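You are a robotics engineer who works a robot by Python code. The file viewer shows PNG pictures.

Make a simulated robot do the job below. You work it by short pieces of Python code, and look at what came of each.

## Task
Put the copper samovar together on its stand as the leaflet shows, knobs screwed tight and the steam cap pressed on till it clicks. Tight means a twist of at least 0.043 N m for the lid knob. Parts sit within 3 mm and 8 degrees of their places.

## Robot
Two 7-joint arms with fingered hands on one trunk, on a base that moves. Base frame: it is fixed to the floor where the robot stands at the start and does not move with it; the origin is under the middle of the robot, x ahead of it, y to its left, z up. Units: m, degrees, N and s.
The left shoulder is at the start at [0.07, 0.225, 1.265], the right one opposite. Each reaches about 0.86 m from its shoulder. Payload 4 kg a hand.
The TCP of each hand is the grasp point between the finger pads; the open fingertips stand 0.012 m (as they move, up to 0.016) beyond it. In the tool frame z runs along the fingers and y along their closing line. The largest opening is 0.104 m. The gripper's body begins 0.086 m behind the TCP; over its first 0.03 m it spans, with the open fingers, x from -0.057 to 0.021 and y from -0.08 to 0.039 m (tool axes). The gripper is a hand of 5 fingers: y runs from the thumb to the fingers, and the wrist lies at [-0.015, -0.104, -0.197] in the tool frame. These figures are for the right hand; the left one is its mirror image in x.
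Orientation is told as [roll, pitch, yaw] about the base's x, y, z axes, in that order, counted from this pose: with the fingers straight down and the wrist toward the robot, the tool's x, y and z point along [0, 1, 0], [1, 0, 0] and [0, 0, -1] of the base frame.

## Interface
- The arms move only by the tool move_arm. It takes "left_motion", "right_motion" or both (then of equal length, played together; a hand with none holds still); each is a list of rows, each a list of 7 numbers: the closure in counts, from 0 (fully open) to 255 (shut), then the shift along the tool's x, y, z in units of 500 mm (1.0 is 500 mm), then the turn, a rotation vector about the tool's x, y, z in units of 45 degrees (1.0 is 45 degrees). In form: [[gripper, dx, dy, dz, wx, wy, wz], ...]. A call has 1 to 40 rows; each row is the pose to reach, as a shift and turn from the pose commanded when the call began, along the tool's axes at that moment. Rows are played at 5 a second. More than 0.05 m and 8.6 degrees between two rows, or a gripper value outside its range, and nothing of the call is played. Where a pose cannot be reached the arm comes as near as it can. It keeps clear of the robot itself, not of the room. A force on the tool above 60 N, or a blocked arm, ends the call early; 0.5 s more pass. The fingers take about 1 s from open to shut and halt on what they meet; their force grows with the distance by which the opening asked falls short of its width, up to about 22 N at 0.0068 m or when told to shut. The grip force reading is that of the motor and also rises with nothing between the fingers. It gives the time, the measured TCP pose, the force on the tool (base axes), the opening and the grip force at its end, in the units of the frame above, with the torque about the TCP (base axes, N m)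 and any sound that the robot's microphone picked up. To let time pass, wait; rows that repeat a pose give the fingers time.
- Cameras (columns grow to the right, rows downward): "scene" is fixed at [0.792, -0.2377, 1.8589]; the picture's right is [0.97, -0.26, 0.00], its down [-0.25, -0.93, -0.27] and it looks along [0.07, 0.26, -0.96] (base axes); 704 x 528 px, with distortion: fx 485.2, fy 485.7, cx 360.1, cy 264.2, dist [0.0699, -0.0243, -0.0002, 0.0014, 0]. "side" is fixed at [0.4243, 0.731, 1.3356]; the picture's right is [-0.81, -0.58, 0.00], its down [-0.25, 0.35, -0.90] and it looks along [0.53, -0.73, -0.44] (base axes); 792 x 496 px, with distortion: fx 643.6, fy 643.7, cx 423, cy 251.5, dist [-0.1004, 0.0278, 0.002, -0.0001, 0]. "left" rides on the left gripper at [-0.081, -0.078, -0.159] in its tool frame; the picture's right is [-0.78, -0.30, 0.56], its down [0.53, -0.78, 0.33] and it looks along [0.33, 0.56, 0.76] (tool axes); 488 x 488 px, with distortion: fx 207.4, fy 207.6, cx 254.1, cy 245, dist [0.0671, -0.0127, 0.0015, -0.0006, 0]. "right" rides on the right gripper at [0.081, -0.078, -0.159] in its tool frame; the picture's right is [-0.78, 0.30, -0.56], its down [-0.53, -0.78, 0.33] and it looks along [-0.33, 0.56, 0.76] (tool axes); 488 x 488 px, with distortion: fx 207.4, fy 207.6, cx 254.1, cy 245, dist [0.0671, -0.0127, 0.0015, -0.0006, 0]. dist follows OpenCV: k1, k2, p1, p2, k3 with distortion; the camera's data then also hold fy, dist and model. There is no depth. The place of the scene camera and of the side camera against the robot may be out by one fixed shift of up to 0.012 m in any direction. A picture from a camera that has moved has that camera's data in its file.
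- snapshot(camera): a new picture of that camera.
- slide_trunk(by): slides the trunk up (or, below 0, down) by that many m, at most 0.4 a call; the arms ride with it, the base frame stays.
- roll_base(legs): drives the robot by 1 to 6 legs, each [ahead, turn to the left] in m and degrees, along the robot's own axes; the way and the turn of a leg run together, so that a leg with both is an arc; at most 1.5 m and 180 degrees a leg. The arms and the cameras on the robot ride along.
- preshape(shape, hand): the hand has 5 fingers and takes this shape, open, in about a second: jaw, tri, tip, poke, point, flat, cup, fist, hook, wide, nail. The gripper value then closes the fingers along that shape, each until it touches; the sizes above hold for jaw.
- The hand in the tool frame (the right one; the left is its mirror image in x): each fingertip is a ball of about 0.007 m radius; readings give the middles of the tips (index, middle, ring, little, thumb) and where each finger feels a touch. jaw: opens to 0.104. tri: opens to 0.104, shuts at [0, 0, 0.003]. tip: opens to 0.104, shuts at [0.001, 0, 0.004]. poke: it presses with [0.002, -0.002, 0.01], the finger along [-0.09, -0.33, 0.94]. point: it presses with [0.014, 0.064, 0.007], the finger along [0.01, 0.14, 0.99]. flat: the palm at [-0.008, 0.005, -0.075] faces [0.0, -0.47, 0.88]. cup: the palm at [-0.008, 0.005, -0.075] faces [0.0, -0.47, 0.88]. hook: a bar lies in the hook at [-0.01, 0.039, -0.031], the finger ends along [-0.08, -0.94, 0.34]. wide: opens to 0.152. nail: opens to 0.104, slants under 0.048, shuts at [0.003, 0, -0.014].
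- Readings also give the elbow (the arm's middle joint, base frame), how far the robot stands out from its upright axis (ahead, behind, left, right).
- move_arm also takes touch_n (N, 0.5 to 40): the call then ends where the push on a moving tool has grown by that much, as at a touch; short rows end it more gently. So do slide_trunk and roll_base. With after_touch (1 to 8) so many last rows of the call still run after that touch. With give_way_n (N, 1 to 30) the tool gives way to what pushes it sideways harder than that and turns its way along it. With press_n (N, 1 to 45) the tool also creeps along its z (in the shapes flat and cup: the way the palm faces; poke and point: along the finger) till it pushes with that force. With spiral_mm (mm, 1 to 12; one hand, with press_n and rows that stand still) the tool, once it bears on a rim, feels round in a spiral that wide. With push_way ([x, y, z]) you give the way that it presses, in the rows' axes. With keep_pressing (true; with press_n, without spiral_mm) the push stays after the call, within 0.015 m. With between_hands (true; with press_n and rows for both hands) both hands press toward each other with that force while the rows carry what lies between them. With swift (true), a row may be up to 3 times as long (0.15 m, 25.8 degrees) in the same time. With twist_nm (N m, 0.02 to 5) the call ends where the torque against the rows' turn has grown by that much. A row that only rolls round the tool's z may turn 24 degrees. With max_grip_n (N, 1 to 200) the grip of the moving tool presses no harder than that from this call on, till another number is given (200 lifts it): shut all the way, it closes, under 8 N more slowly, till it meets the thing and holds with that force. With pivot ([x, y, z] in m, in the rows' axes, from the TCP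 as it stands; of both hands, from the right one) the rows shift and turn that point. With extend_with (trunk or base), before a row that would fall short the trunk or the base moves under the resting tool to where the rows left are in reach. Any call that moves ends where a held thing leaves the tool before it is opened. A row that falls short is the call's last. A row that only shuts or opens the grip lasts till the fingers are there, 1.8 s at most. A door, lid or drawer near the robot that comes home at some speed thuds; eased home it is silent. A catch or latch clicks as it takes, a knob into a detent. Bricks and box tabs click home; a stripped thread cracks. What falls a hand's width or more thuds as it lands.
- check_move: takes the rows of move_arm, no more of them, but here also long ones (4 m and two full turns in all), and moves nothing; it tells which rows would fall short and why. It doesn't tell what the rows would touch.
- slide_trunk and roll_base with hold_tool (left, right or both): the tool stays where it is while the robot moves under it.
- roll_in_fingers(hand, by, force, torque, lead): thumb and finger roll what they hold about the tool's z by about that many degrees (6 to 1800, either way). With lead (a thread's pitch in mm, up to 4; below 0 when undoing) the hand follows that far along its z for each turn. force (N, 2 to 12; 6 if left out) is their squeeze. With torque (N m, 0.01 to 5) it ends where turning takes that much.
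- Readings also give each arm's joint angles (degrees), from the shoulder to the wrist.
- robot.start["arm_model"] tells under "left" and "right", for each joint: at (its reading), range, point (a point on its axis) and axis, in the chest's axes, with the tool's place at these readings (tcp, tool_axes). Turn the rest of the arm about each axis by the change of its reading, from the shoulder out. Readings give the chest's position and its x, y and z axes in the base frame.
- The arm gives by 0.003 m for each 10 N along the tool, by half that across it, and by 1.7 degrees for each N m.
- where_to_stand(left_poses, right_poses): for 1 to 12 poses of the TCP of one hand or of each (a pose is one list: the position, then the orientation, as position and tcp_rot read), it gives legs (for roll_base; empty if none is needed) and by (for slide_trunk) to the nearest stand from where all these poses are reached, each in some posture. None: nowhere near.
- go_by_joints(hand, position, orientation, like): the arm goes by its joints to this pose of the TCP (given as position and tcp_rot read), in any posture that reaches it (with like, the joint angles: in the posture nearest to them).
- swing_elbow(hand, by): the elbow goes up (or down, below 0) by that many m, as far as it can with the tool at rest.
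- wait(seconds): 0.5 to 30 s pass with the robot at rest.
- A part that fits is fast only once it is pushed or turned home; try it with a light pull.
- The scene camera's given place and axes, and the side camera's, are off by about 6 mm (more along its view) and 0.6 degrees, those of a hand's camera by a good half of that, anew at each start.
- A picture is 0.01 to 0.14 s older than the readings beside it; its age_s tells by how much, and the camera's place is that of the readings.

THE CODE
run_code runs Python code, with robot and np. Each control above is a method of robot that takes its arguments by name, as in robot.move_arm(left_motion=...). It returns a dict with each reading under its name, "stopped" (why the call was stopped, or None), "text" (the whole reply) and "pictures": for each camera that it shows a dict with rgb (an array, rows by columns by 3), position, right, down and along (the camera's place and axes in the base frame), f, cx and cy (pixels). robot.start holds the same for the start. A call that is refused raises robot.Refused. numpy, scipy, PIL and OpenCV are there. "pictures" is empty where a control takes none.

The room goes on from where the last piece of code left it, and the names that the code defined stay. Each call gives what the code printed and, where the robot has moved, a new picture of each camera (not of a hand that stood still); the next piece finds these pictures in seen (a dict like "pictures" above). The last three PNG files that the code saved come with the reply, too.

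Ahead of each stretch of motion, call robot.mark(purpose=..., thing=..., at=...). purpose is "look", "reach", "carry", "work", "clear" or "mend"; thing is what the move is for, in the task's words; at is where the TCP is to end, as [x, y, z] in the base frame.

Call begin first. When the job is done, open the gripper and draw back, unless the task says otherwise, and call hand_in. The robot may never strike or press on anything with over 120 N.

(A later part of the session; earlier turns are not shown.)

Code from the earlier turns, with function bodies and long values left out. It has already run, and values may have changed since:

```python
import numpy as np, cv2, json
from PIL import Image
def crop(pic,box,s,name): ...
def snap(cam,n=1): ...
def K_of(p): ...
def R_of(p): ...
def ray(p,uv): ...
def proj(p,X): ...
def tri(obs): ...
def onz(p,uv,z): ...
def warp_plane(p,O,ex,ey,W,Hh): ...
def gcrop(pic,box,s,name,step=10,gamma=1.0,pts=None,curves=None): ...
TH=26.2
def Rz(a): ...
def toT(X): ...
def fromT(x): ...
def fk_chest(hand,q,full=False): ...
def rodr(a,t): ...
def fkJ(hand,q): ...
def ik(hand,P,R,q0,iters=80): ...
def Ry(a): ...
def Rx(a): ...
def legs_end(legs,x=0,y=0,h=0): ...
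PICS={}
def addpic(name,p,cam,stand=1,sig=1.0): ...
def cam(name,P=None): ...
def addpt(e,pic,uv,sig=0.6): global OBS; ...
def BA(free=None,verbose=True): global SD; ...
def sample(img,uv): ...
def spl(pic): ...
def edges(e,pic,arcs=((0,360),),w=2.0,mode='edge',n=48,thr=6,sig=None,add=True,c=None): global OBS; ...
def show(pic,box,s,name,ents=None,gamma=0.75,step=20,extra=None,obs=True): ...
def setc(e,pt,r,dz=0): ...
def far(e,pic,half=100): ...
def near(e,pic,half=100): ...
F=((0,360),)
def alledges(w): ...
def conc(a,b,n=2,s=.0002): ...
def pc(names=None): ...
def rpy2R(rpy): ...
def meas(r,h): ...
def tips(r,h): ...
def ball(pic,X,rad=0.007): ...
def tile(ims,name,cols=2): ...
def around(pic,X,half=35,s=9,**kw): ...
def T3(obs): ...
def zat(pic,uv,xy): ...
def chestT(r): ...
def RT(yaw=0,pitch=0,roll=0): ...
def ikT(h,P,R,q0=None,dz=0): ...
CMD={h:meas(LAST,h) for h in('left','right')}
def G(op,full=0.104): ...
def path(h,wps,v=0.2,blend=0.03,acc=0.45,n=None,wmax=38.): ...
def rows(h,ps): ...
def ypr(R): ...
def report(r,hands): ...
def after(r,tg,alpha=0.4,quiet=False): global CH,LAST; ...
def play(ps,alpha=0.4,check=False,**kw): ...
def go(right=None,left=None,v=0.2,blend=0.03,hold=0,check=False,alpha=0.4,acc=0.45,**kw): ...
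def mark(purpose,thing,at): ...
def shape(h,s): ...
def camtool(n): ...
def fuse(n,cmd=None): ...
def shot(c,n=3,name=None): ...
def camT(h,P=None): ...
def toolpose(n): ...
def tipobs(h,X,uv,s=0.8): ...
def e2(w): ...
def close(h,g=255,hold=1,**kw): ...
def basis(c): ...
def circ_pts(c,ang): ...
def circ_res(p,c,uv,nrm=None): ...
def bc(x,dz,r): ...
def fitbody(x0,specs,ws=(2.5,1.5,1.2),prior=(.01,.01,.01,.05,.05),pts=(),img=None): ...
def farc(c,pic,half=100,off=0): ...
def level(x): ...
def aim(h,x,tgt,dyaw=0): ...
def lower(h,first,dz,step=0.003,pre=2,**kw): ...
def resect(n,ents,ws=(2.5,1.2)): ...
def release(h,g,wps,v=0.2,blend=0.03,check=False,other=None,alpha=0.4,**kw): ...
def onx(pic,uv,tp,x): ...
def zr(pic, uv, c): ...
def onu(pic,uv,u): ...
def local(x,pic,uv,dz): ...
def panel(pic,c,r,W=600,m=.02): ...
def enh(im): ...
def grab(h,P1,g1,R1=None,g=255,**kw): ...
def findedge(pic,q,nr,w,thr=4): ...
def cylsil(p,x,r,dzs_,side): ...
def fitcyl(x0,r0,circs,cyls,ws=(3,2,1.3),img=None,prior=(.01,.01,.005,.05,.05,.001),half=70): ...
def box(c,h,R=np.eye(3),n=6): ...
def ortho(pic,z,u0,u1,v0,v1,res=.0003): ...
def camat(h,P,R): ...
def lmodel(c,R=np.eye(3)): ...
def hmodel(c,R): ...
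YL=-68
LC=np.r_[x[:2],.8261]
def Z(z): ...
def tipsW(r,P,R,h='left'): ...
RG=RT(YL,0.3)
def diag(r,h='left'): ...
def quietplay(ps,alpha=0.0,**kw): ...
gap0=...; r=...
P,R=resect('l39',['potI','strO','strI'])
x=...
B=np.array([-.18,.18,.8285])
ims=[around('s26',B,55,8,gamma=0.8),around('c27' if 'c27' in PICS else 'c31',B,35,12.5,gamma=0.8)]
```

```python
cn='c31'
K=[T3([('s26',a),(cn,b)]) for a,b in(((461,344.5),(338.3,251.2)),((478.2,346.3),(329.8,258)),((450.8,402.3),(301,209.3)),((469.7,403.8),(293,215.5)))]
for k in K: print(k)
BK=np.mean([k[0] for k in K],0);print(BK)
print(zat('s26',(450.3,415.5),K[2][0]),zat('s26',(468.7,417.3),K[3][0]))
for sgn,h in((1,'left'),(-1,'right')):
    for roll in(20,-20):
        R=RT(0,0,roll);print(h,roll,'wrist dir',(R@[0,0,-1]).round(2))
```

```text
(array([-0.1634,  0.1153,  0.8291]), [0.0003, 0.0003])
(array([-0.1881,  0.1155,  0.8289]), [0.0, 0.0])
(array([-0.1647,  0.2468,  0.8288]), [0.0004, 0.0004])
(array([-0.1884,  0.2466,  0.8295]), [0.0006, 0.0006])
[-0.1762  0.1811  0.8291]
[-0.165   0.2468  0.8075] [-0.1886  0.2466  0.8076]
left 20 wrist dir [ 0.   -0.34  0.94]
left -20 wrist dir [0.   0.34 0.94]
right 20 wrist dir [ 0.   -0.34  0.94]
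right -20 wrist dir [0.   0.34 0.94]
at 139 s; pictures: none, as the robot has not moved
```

```python
LC=np.array([.0282,.2930,.8261])
im,us,vs=ortho('l39',.812,-.08,.12,.22,.42,res=.00025)
im=np.clip(255*(np.clip(im,0,255)/255)**0.7,0,255).astype(np.uint8).copy()
for v_ in np.arange(.24,.42,.02):
    j=int((vs[0]-v_)/.00025);cv2.line(im,(j,0),(j,15),(255,255,0),1);cv2.putText(im,str(int(round(v_*1e3))),(j-14,30),0,.45,(255,255,0),1)
for u_ in np.arange(-.06,.12,.02):
    i=int((us[0]-u_)/.00025);cv2.line(im,(0,i),(15,i),(255,255,0),1);cv2.putText(im,str(int(round(u_*1e3))),(18,i+5),0,.45,(255,255,0),1)
Image.fromarray(im).save('a.png')
for yaw in(-68,-60,-50):
    ey=RT(yaw)[:,1];ey2=RT(yaw+92.4)[:,1]
    for P,y in((LC-ey*.044-[0,0,.006],yaw),(BK-ey2*.044+[0,0,.012],yaw+92.4)):
        q,err,mg,pts=ikT('left',P,RT(y));print(yaw,np.round(q).astype(int),round(err,4),round(mg,1))
AXC=np.array([-.0018,-.0081,.9836])
for nm,C in(('rack',BK+[0,0,.01]),('mid',[-.16,.13,1.06]),('above',AXC+[0,0,.07]),('seat',AXC)):
  for yaw in(0,15):
    for h,s in(('left',1),('right',-1)):
        R=RT(yaw,0,-20*s);P=np.array(C)+Rz(yaw)@[0,s*.067,0]
        q,err,mg,pts=ikT(h,P,R);print(nm,yaw,h,np.round(q).astype(int),round(err,4),round(mg,1))
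```

```text
-68 [ 42  41 -47  62  92 -63 -70] 0.0 52.3
-68 [-13  10 -36 128 -32 -91  55] 0.0 16.3
-60 [ 40  44 -50  69  90 -56 -58] 0.0 59.5
-60 [-15   1 -33 125 -40 -91  55] 0.0 19.0
-50 [ 40  49 -56  76  86 -46 -42] 0.0 67.5
-50 [-15  -5 -33 121 -47 -94  60] 0.0 17.9
rack 0 left [  8  65 -52 124  14 -41  78] 0.0 19.5
rack 0 right [  8  11 -56 112 -11 -74  67] 0.0 31.6
rack 15 left [ -4  59 -43 130   0 -55  91] 0.0 14.1
rack 15 right [ 17  16 -58 109   7 -66  57] 0.0 34.6
mid 0 left [ 62  68 -66 144  50 -69  84] 0.009 0.0
mid 0 right [ 80  28 -87 135  42 -89 112] 0.0 8.7
mid 15 left [ 66  63 -73 144  41 -86 106] 0.0909 0.0
mid 15 right [ 72  33 -77 131  46 -78  87] 0.0 13.5
above 0 left [ 73  32 -76 108  47 -71  82] 0.0 36.3
above 0 right [ 61  46 -59 113  51 -71  68] 0.0 30.8
above 15 left [ 76  29 -81 112  41 -84 103] 0.0 31.4
above 15 right [ 60  44 -56 104  63 -66  43] 0.0 40.3
seat 0 left [ 60  30 -71 105  37 -69  78] 0.0 39.0
seat 0 right [ 45  42 -51 110  41 -68  62] 0.0 33.6
seat 15 left [ 59  27 -73 110  27 -83  96] 0.0 32.0
seat 15 right [ 48  41 -50 101  56 -62  39] 0.0 43.0
at 139 s; pictures: a.png
```

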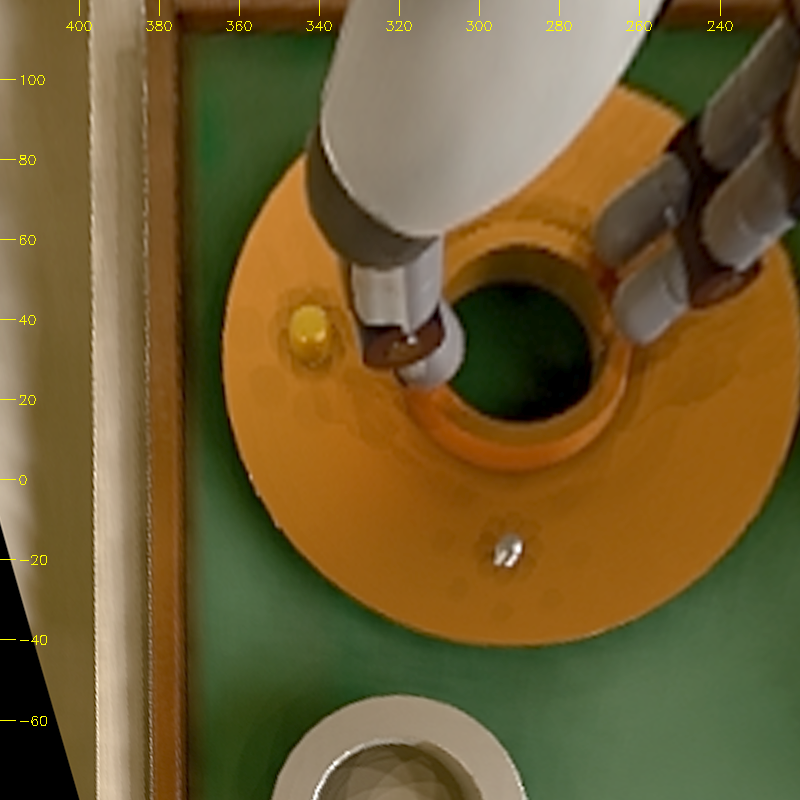

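```python
P,R=toolpose('l39');CMD['left']=((P+CMD['left'][0])/2,R)
YQ=-52;RQ=RT(YQ,0);ey=RQ[:,1]
PQ=LC-ey*.0435
def ZQ(z): return np.array([PQ[0],PQ[1],z])
mark('mend','lid',ZQ(.820))
P=CMD['left'][0]
r=go(left=[(P+[0,0,.013],None,G(.060)),(ZQ(.850),RQ,G(.062)),(ZQ(.843),RQ,G(.062))],v=0.12,blend=0.008,max_grip_n=200)
print(r['left_fingertips'])
shot('left',3,'l40');shot('side',3,'s40')
P,R=resect('l40',['potI','strO','strI'])
x=fitbody(LC,[(0,.0203,'l40',((150,270),)),(-.0082,.0703,'l40',((170,290),)),(-.0082,.0703,'s40',((-40,80),(190,260))),(0,.0203,'s40',((-60,100),))],ws=(2.5,1.5,1.2),prior=(.01,.01,.001,.003,.003),img='a.png')
print(R.T@(x[:3]-P))
```

```text
left miss mm [ 0.2  0.4 -2.2] deg [-0.09  0.44  0.2 ]
t 140.3 stopped: None
   left joints allow a turn about the tool's z of: [90.0, -10.0]
left P [  1.6 327.6 840.8] ypr [-51.8   0.2  -0.4] F [0.4 0.6 0.3] M [-0.    0.02 -0.02] open 0.0619 grip 0.1 tri q [53.7, 53.4, -75.5, 78.0, 97.9, -40.4, -42.8]
[[-0.0087, 0.0373, 0.0039], [0.0086, 0.0377, 0.0038], [0.0253, -0.0068, -0.0553], [0.0374, -0.0078, -0.0615], [-0.0004, -0.0391, 0.0032]]
l40 tool [  0.6 327.6 841.2] [-51.83   0.12  -0.4 ] corr [-0.7  0.4  0.6]
pos [ 27.6 293.9 825.6] tilt deg [-0.1  0. ] sd [0.3 0.4 0.4] [0.2 0.2] res [('l40', 16, 0.12), ('l40', 16, 0.15), ('s40', 23, 0.09), ('s40', 19, 0.22)]
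[0.0005 0.0432 0.0155]
at 140 s; pictures: scene, left, side, a.png
```

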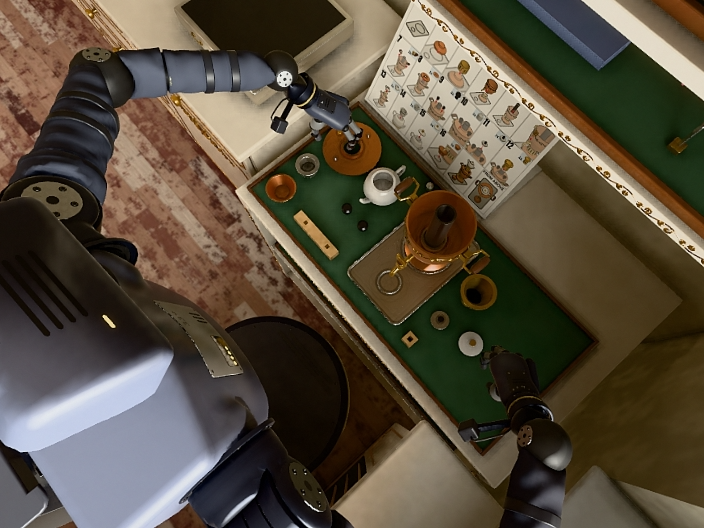

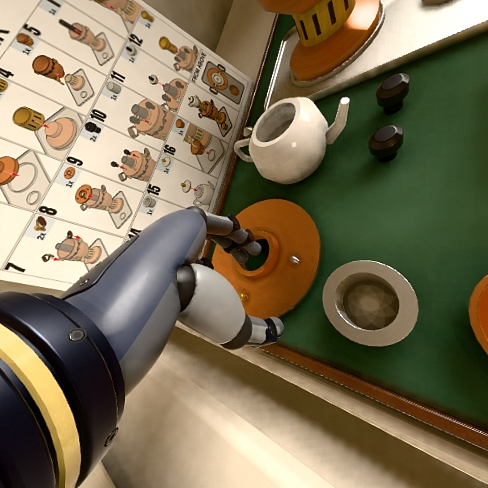

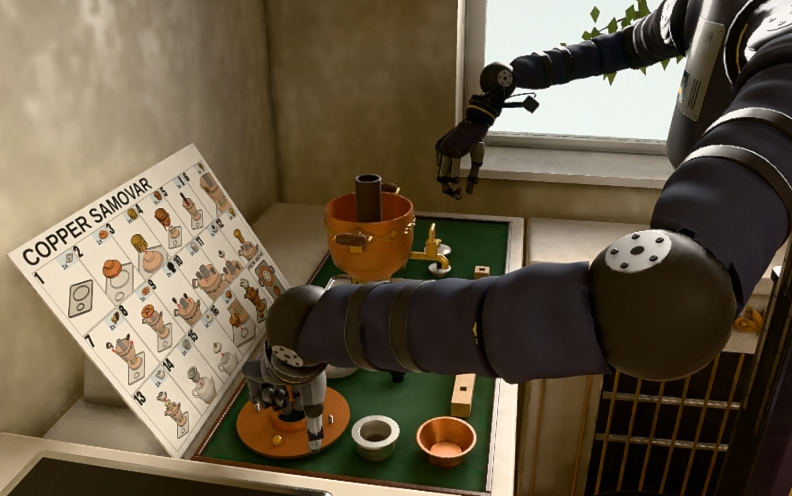

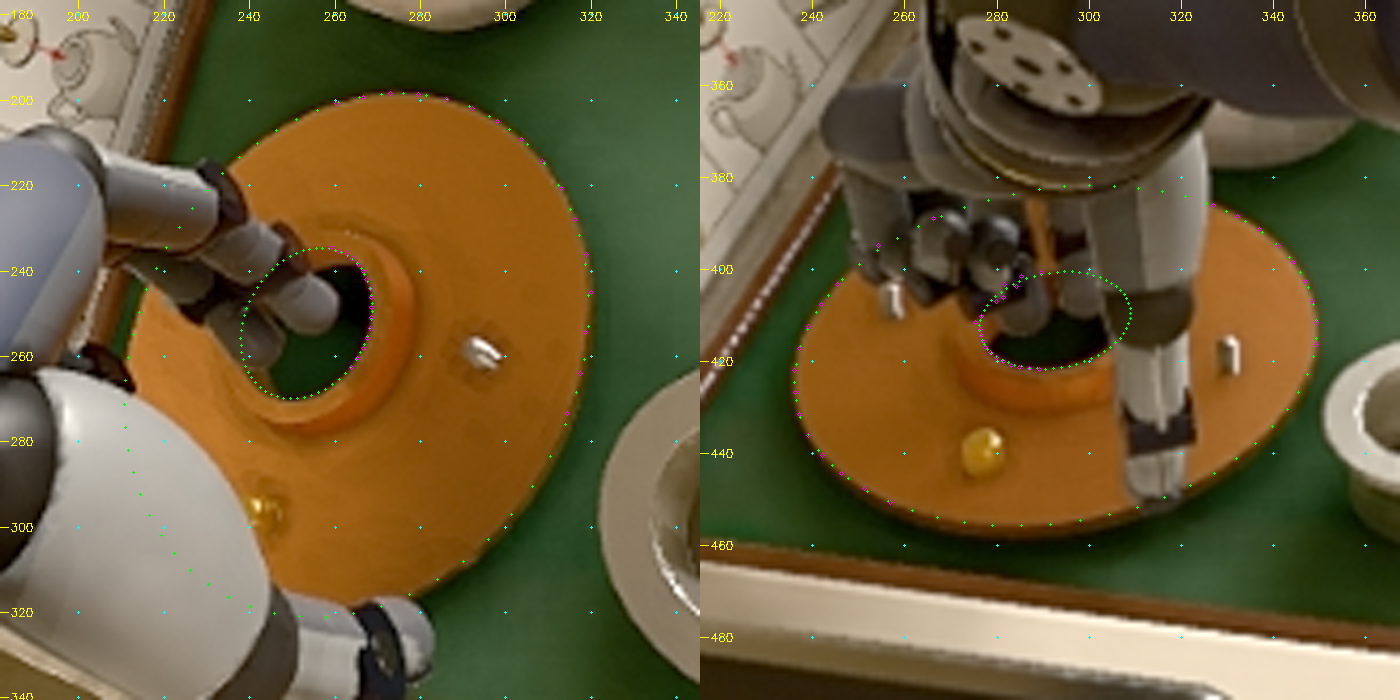

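```python
LC=np.r_[x[:2],.8261];PQ=LC-ey*.0437
CMD['left']=((P+CMD['left'][0])/2,R)
r=play({'left':[(ZQ(z),RQ,G(.062)) for z in(.836,.831,.826,.823,.821,.819,.817)]},touch_n=3)
print(r['left_fingertips'])
if r['stopped'] and meas(r,'left')[0][2]<.8235:
    Pc=CMD['left'][0];Pc=np.r_[PQ[:2],Pc[2]+.0003]
    r=play({'left':[(Pc,RQ,G(.058)),(Pc,RQ,255)]},0.0);diag(r)
shot('left',3,'l41');shot('side',3,'s41')
P,R=resect('l41',['potI','strO','strI'])
tipsW(r,P,R)
x=fitbody(LC,[(0,.0203,'l41',((170,260),)),(-.0082,.0703,'l41',((170,290),)),(-.0082,.0703,'s41',((-40,80),(190,230)))],ws=(2.5,1.5,1.2),prior=(.01,.01,.001,.003,.003),img='a.png')
print(R.T@(x[:3]-P))
```

```text
left miss mm [ 0.2 -1.3  3.3] deg [ 0.12 -0.16  0.1 ]
t 142.5 stopped: stopped in row 7 (left hand): the force on the tool changed by as much as was asked; the commanded pose now lies on the row's line, as far along as the tool got
   left_touch: [-, [0.0127, 0.0366, 0.0125], -, -, -]
   left joints allow a turn about the tool's z of: [80.0, -10.0]
   stopped in row 7 (left hand): the force on the tool changed by as much as was asked; the commanded pose now lies on the row's line, as far along as the tool got
left P [  0.9 327.  820.3] ypr [-51.9   0.    0.2] F [-0.5 -0.2  0.8] M [-0.05 -0.04 -0.01] open 0.0626 grip 0.1 tri q [51.6, 51.7, -75.1, 75.4, 98.0, -38.7, -45.2]
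[[-0.0087, 0.0373, 0.0039], [0.0086, 0.0377, 0.0038], [0.0253, -0.0068, -0.0553], [0.0374, -0.0078, -0.0615], [-0.0004, -0.0391, 0.0032]]
left miss mm [ 1.1  0.3 -0.8] deg [ 0.12 -0.16  0.1 ]
t 143.6 stopped: None
   left_touch: [[-0.0102, 0.026, 0.0037], [0.0111, 0.0271, 0.0042], -, -, [0.0008, -0.0243, 0.0028]]
   left joints allow a turn about the tool's z of: [80.0, -10.0]
left P [  1.8 328.7 819.8] ypr [-51.9   0.    0.2] F [ 0.8 -0.7 -0.4] M [-0.02 -0.   -0.01] open 0.0429 grip 22.0 tri q [51.5, 51.9, -75.0, 75.4, 98.2, -38.8, -45.5]
   z 819.8 meanF None tips y [ 29.9  31.1 -29.5] z [3.8 4.  2.7] d [[-1.4, -3.9, -0.1], [2.5, -4.0, 0.2], None, None, [1.6, 5.2, 0.1]]
l41 tool [  0.3 328.6 819.9] [-51.94   0.05   0.13] corr [-1.1  0.3 -0.1]
tips world z [np.float64(816.1), np.float64(815.9), np.float64(882.6), np.float64(887.5), np.float64(817.3)] d [[-1.4, -3.9, -0.1], [2.5, -4.0, 0.2], None, None, [1.6, 5.2, 0.1]]
pos [ 29.8 292.2 825.3] tilt deg [-0.  0.] sd [0.3 0.4 0.5] [0.2 0.2] res [('l41', 11, 0.14), ('l41', 16, 0.22), ('s41', 20, 0.1)]
[ 0.0008  0.0469 -0.0054]
at 144 s; pictures: scene, left, side, a.png
```

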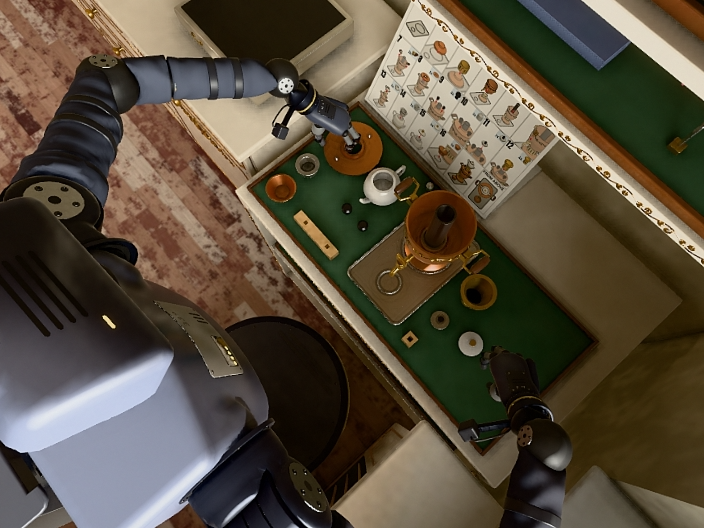

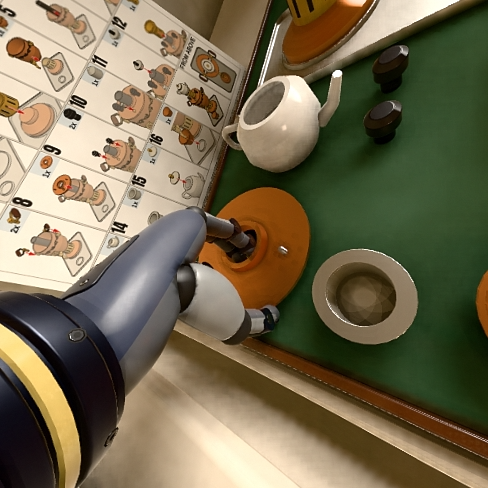

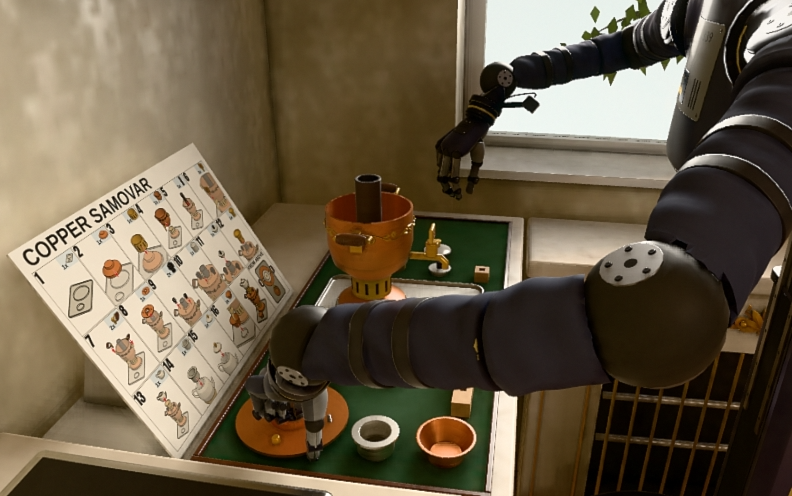

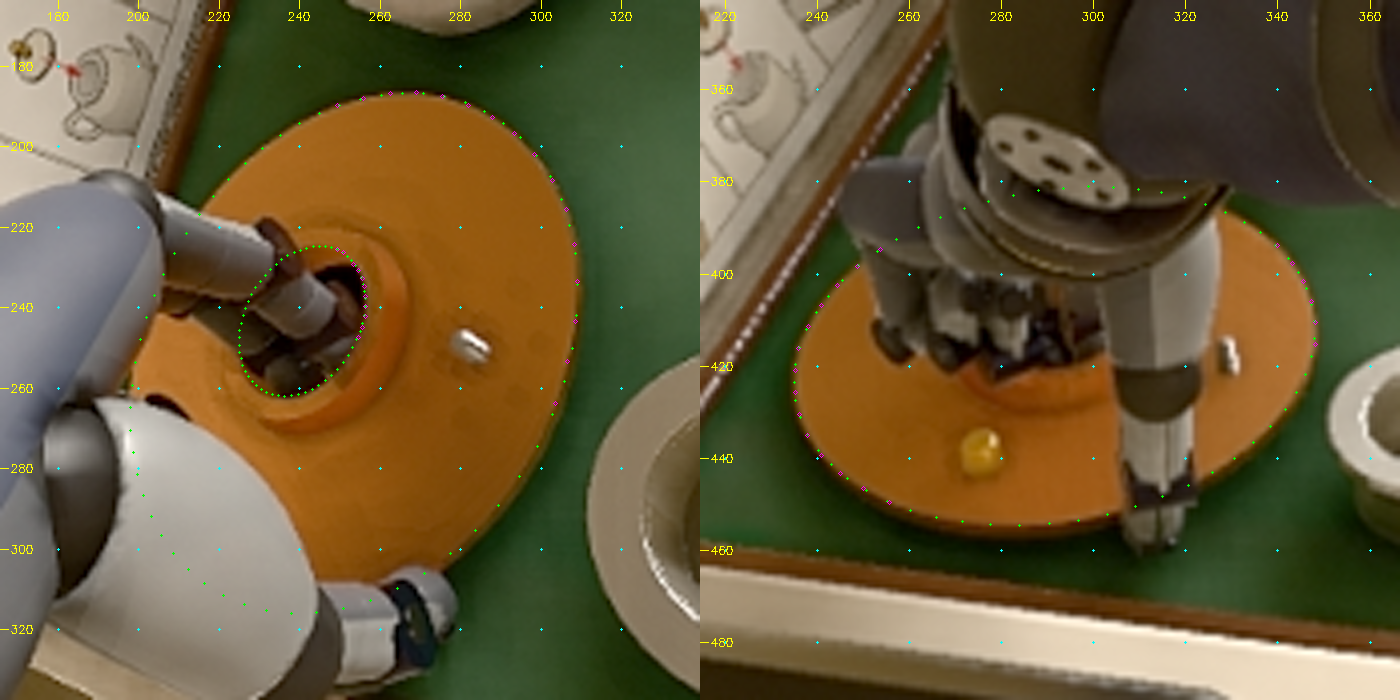

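```python
LID_T=R.T@(x[:3]+[0,0,.0005]-P)
Pc=CMD['left'][0]
mark('carry','lid',BK+[-.036,-.030,.012])
r=play({'left':[(Pc+[0,0,dz],RQ,255) for dz in(.002,.006,.012,.017,.02,.02,.02)]},0.3);diag(r)
shot('left',3,'l42');shot('side',3,'s42')
P,R=resect('l42',['potI','strO','strI'])
x=fitbody(P+R@LID_T,[(0,.0203,'l42',((170,260),)),(-.0082,.0703,'l42',((170,290),)),(-.0082,.0703,'s42',((-40,80),(190,230)))],ws=(4,2.5,1.5,1.2),img='a.png')
print(R.T@(x[:3]-P))
```

```text
left miss mm [0.3 2.3 0.5] deg [-0.2  0.1  0.2]
t 145.1 stopped: None
   left_mean force: [0.18, -0.02, -2.03]
   left_touch: [[-0.0101, 0.0262, 0.0041], [0.0095, 0.0274, 0.0039], -, -, [0.001, -0.0245, 0.0025]]
   right_mean force: [0.2, -0.15, -0.25]
   left joints allow a turn about the tool's z of: [90.0, -10.0]
left P [  1.  330.6 841.1] ypr [-51.8  -0.1  -0.2] F [ 0.   0.1 -2. ] M [0.08 0.04 0.02] open 0.0421 grip 21.6 tri q [52.8, 53.6, -74.4, 77.9, 97.9, -40.6, -43.5]
   z 841.1 meanF [ 0.15 -0.1  -2.03] tips y [ 29.9  31.1 -29.2] z [3.8 4.  3.5] d [[-1.3, -3.7, 0.3], [0.9, -3.7, -0.1], None, None, [0.2, 4.7, -1.0]]
l42 tool [  0.1 330.4 840.3] [-51.89  -0.1   -0.23] corr [-0.5  0.3  0.1]
pos [ 29.6 293.7 844.8] tilt deg [2.  0.5] sd [0.4 0.5 0.5] [0.4 0.4] res [('l42', 11, 0.1), ('l42', 16, 0.22), ('s42', 20, 0.08)]
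[ 0.0005  0.047  -0.0044]
at 145 s; pictures: scene, left, side, a.png
```

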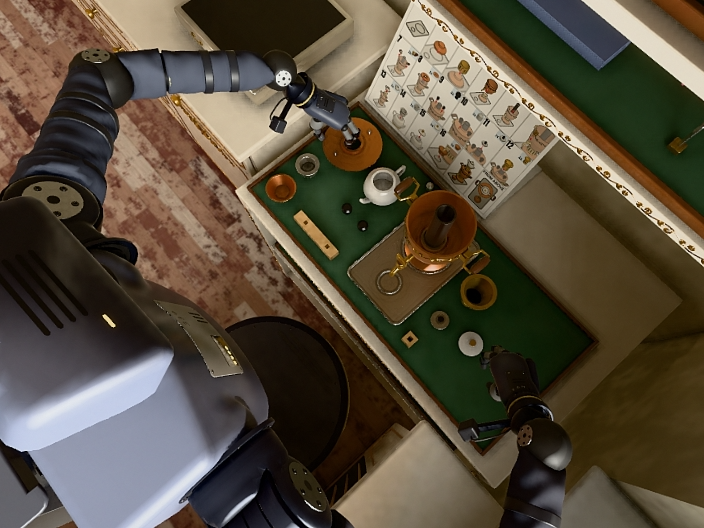

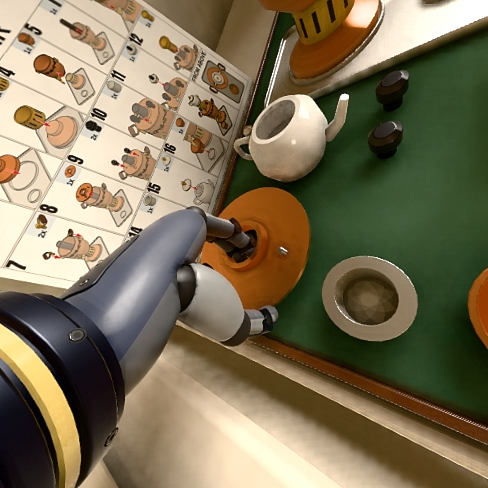

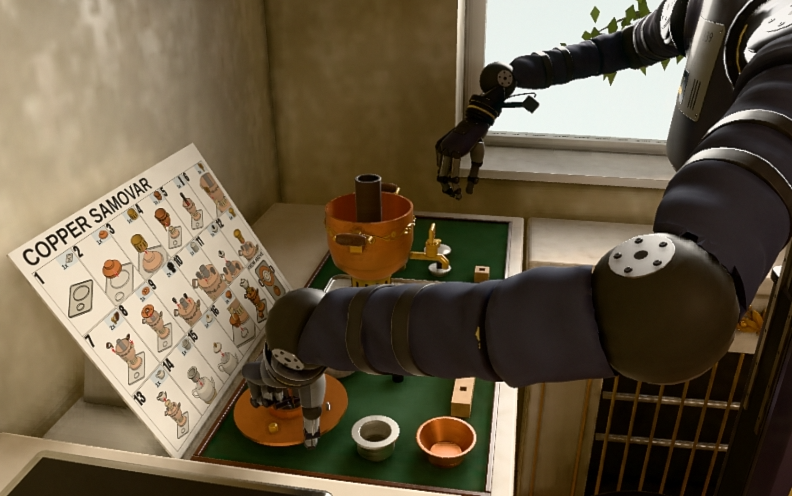

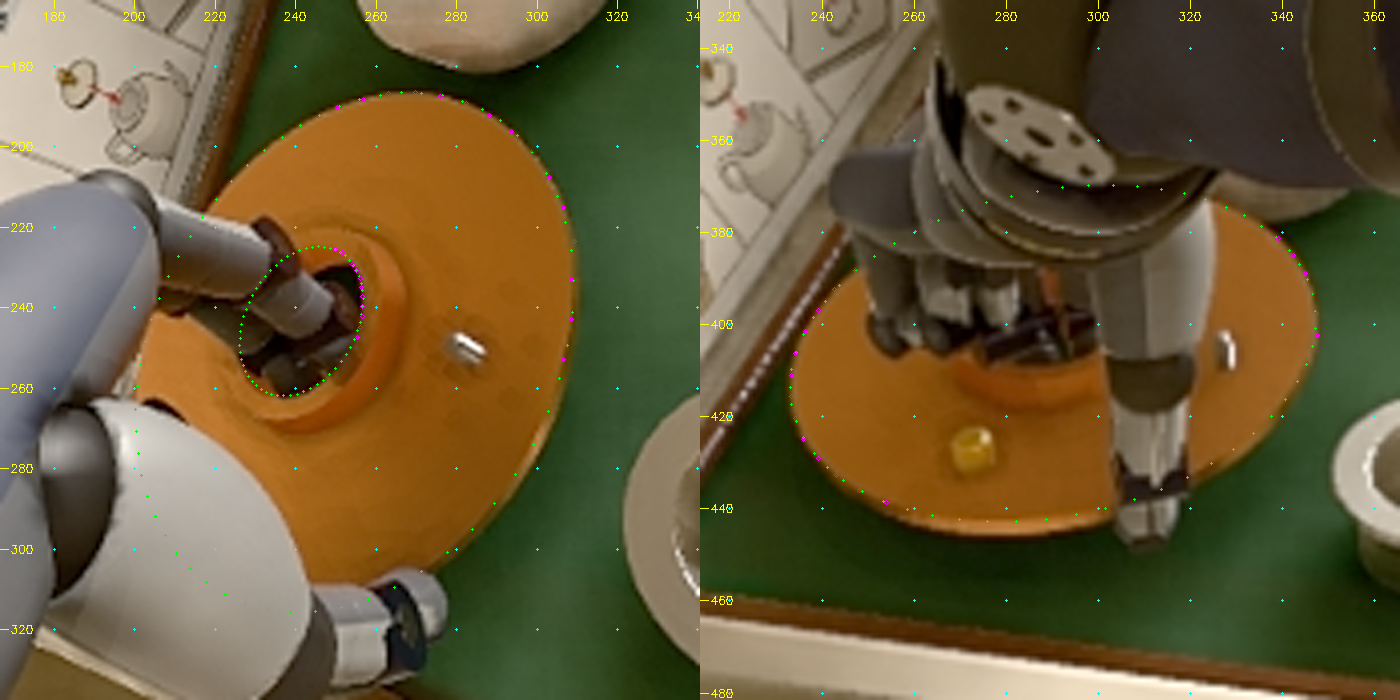

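```python
CMD['left']=((P+CMD['left'][0])/2,R)
xl=x.copy();xl[3:]*=0.85
def lidwp(C,dy): 
    p,R_=aim('left',xl,C,dy);return (p,R_)
wps=[lidwp([.025,.292,.895],4),lidwp([-.03,.283,.903],26),lidwp([-.085,.265,.903],48),lidwp([-.14,.225,.895],72),lidwp([BK[0],BK[1],.875],92.4),lidwp([BK[0],BK[1],.856],92.4)]
print(wps[-1][0],ypr(wps[-1][1]))
go(left=wps,v=0.18,blend=0.02,check=True)
```

```text
[-0.2109  0.1506  0.8512] [40.4959 -0.7877  1.3979]
every row is in reach
left fingertips at the last pose, as now bent (base frame): [[0.79, 0.107, 0.846], [0.776, 0.114, 0.846], [0.747, 0.086, 0.915], [0.736, 0.09, 0.92], [0.76, 0.056, 0.846]]
at 145 s; pictures: scene, side
```

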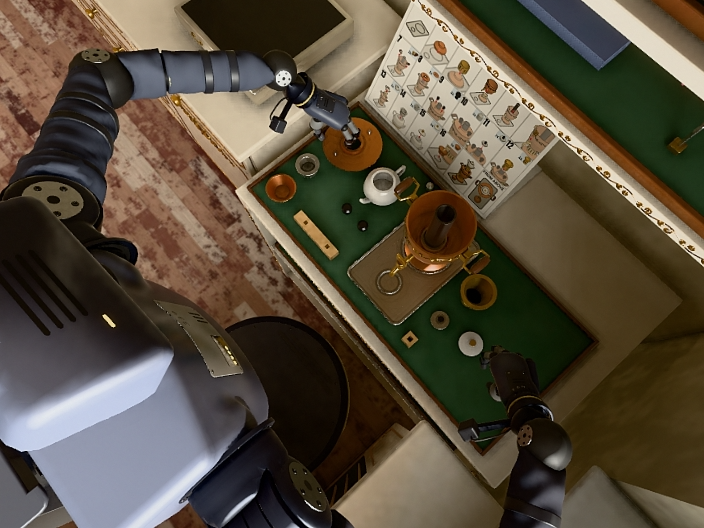

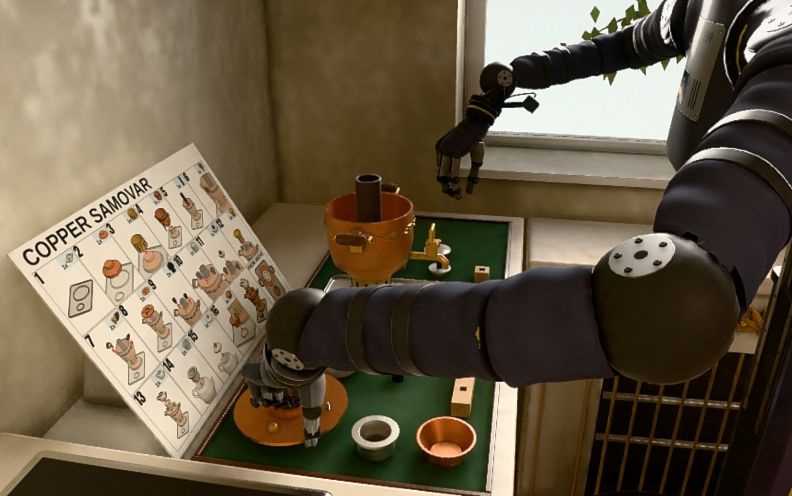

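```python
mark('carry','lid',wps[-1][0]-[0,0,.008])
r=go(left=wps,v=0.18,blend=0.02);diag(r)
shot('left',3,'l43');shot('side',3,'s43');shot('scene',3,'c43')
P,R=resect('l43',['potI','strO','strI','bowlO'])
x=fitbody(P+R@LID_T,[(0,.0203,'l43',((260,350),)),(-.0082,.0703,'l43',((260,380),)),(-.0082,.0703,'s43',F),(-.0082,.0703,'c43',F)],ws=(4,2.5,1.5,1.2),img='a.png')
print(R.T@(x[:3]-P))
```

```text
left miss mm [ 1.2  1.8 -1.8] deg [-0.   -0.15 -0.4 ]
t 149.0 stopped: None
   left_touch: [[-0.0107, 0.026, 0.0038], [0.0111, 0.0269, 0.0038], -, -, [0.0002, -0.0251, 0.003]]
   left joints allow a turn about the tool's z of: [120.0, -30.0]
left P [-209.8  152.4  849.4] ypr [40.1 -0.9  1.3] F [-0.2  0.4 -3.2] M [-0.04  0.06  0.  ] open 0.0411 grip 21.9 tri q [58.1, 24.8, -106.9, 122.7, 27.0, -114.1, 140.8]
   z 849.4 meanF None tips y [ 29.6  29.5 -28.7] z [4.7 5.  3.2] d [[-1.1, -3.6, -0.9], [3.6, -2.6, -1.2], None, None, [1.1, 3.6, -0.2]]
l43 tool [-209.8  150.4  850.1] [40.08 -0.92  1.25] corr [ 0.8 -0.1  0.9]
pos [-175.4  180.2  855.6] tilt deg [0.1 0.8] sd [0.2 0.2 0.2] [0.3 0.2] res [('l43', 12, 0.27), ('l43', 16, 0.39), ('s43', 45, 0.15), ('c43', 41, 0.1)]
[ 0.0007  0.0455 -0.0047]
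at 149 s; pictures: scene, left, side, a.png
```

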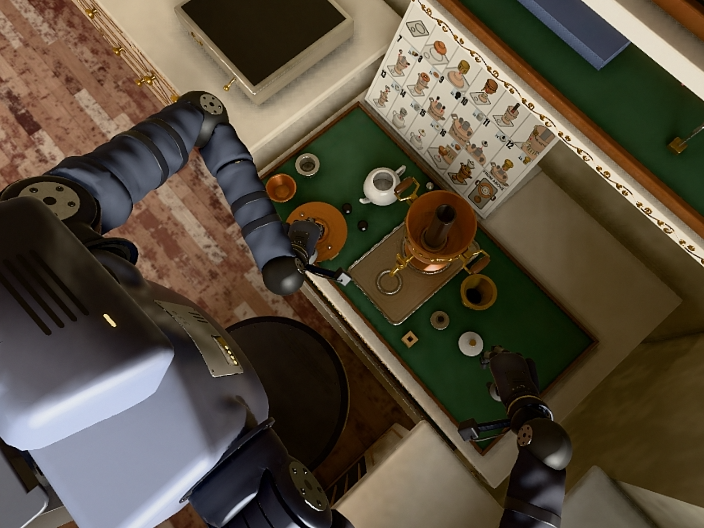

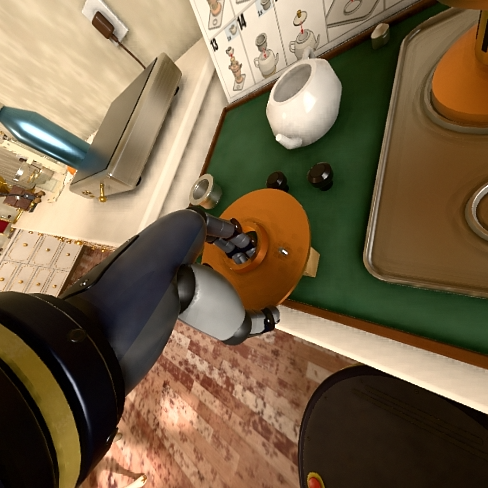

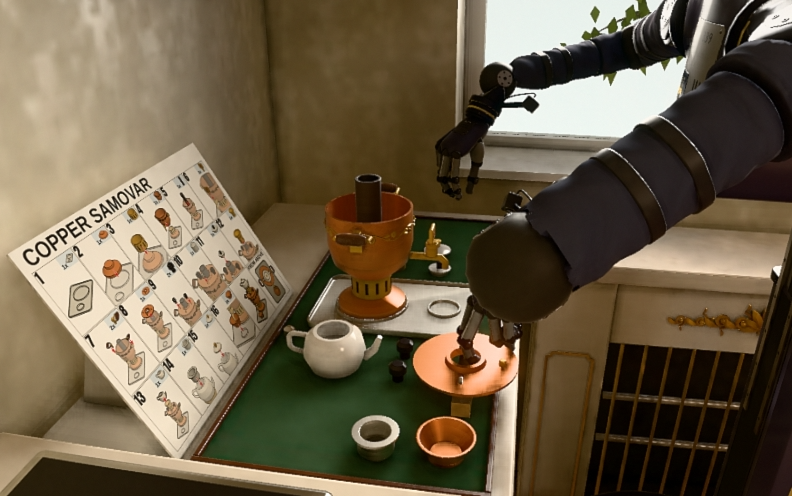

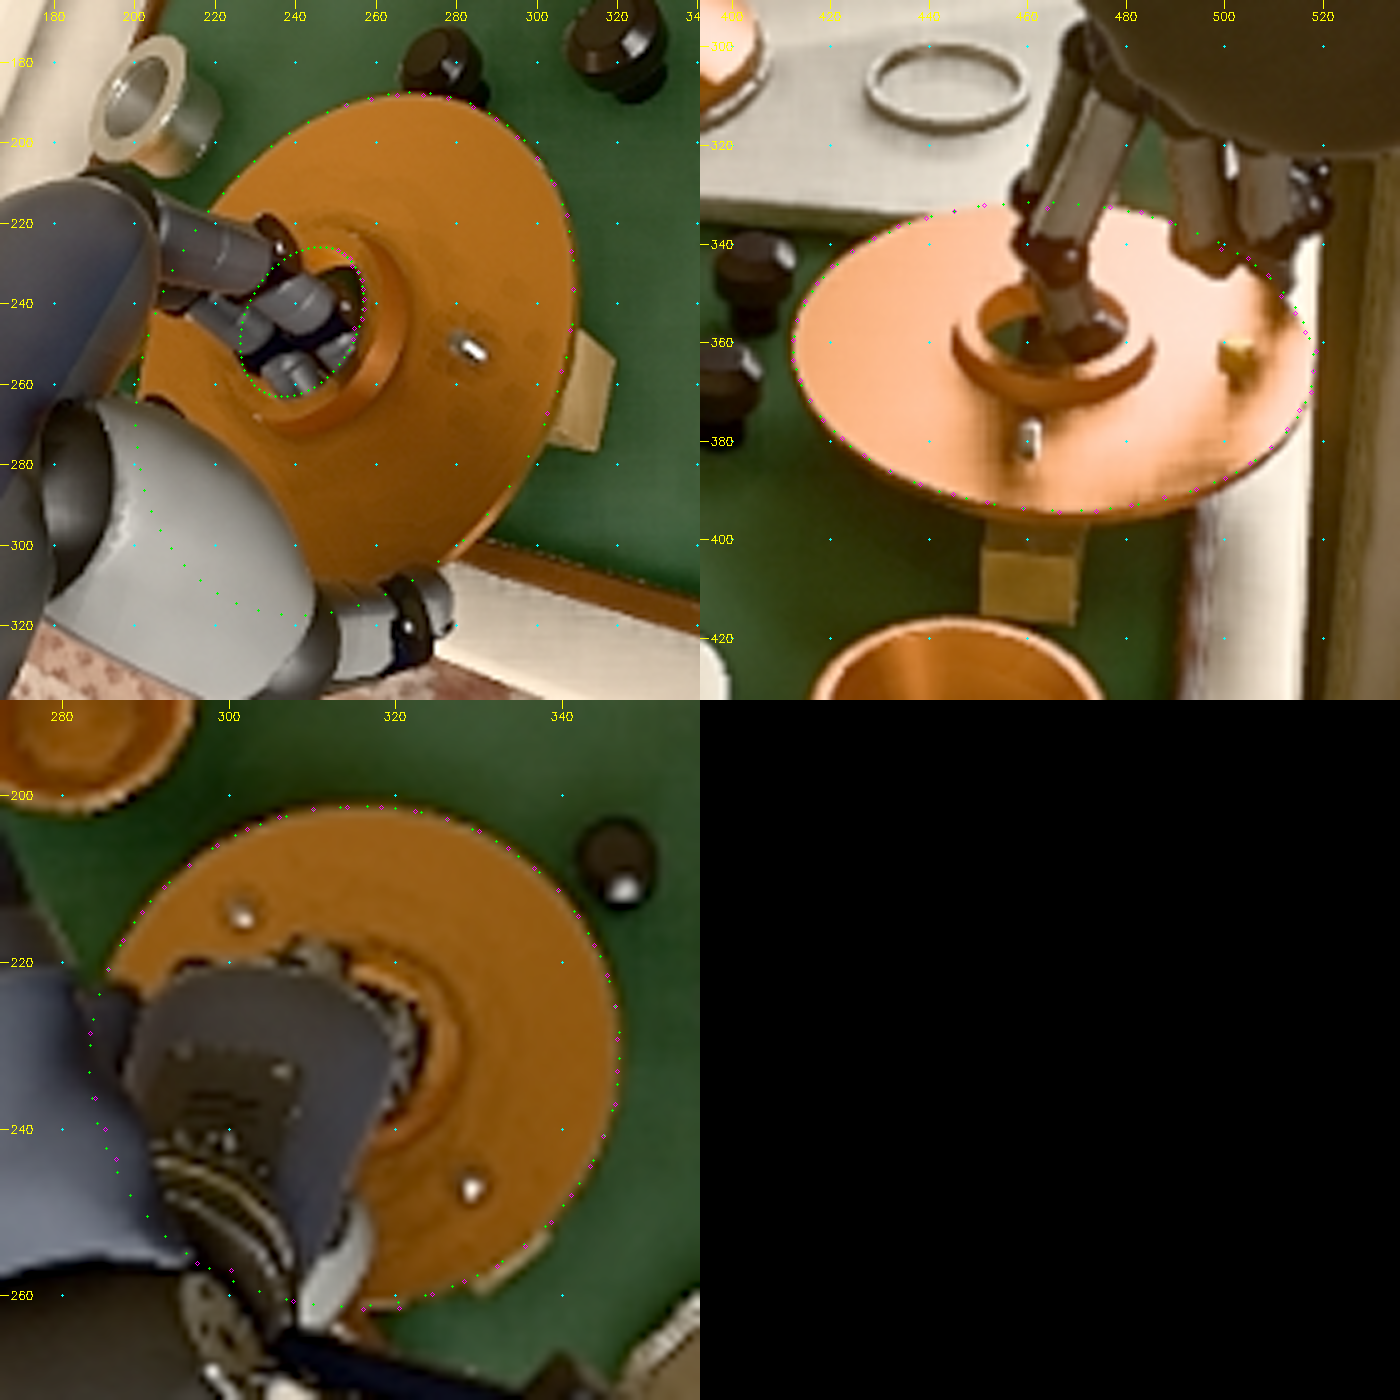

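```python
CMD['left']=((P+CMD['left'][0])/2,R)
first=aim('left',x,[BK[0],BK[1],.853])
r=lower('left',first,.008,step=.002,pre=1,touch_n=2.5);diag(r)
shot('left',3,'l44');shot('side',3,'s44');shot('scene',3,'c44')
P,R=resect('l44',['potI','strO','strI'])
x=fitbody(P+R@np.array([.0007,.0455,-.0047]),[(0,.0203,'s44',((-60,120),)),(-.0082,.0703,'l44',((260,380),)),(-.0082,.0703,'s44',F),(-.0082,.0703,'c44',F)],ws=(3,2,1.5,1.2),img='a.png')
print(R.T@(x[:3]-P))
```

```text
left miss mm [-0.5 -0.4  3.4] deg [ 0.24 -0.05  0.03]
t 150.6 stopped: stopped in row 5 (left hand): the force on the tool changed by as much as was asked; the commanded pose now lies on the row's line, as far along as the tool got
   left_touch: [[-0.0109, 0.0251, 0.0039], [0.0104, 0.0274, 0.004], -, -, [0.0006, -0.0253, 0.0028]]
   left joints allow a turn about the tool's z of: [120.0, -30.0]
   stopped in row 5 (left hand): the force on the tool changed by as much as was asked; the commanded pose now lies on the row's line, as far along as the tool got
left P [-211.3  151.5  842.6] ypr [40.1 -1.7  1.9] F [-1.3  1.  -1.4] M [-0.01  0.02  0.  ] open 0.0408 grip 21.5 tri q [57.2, 24.1, -107.6, 121.4, 26.0, -114.3, 140.7]
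   z 842.6 meanF None tips y [ 29.6  29.5 -28. ] z [4.7 5.  3.2] d [[-1.3, -4.5, -0.8], [2.9, -2.1, -1.0], None, None, [0.6, 2.7, -0.4]]
l44 tool [-211.4  150.4  842.7] [40.03 -1.71  1.91] corr [0.7 0.1 0.3]
pos [-176.9  180.3  848.5] tilt deg [-0.6  0.2] sd [0.2 0.2 0.2] [0.3 0.2] res [('s44', 24, 0.13), ('l44', 16, 0.15), ('s44', 45, 0.12), ('c44', 46, 0.12)]
[ 0.0008  0.0457 -0.0044]
at 151 s; pictures: scene, left, side, a.png
```

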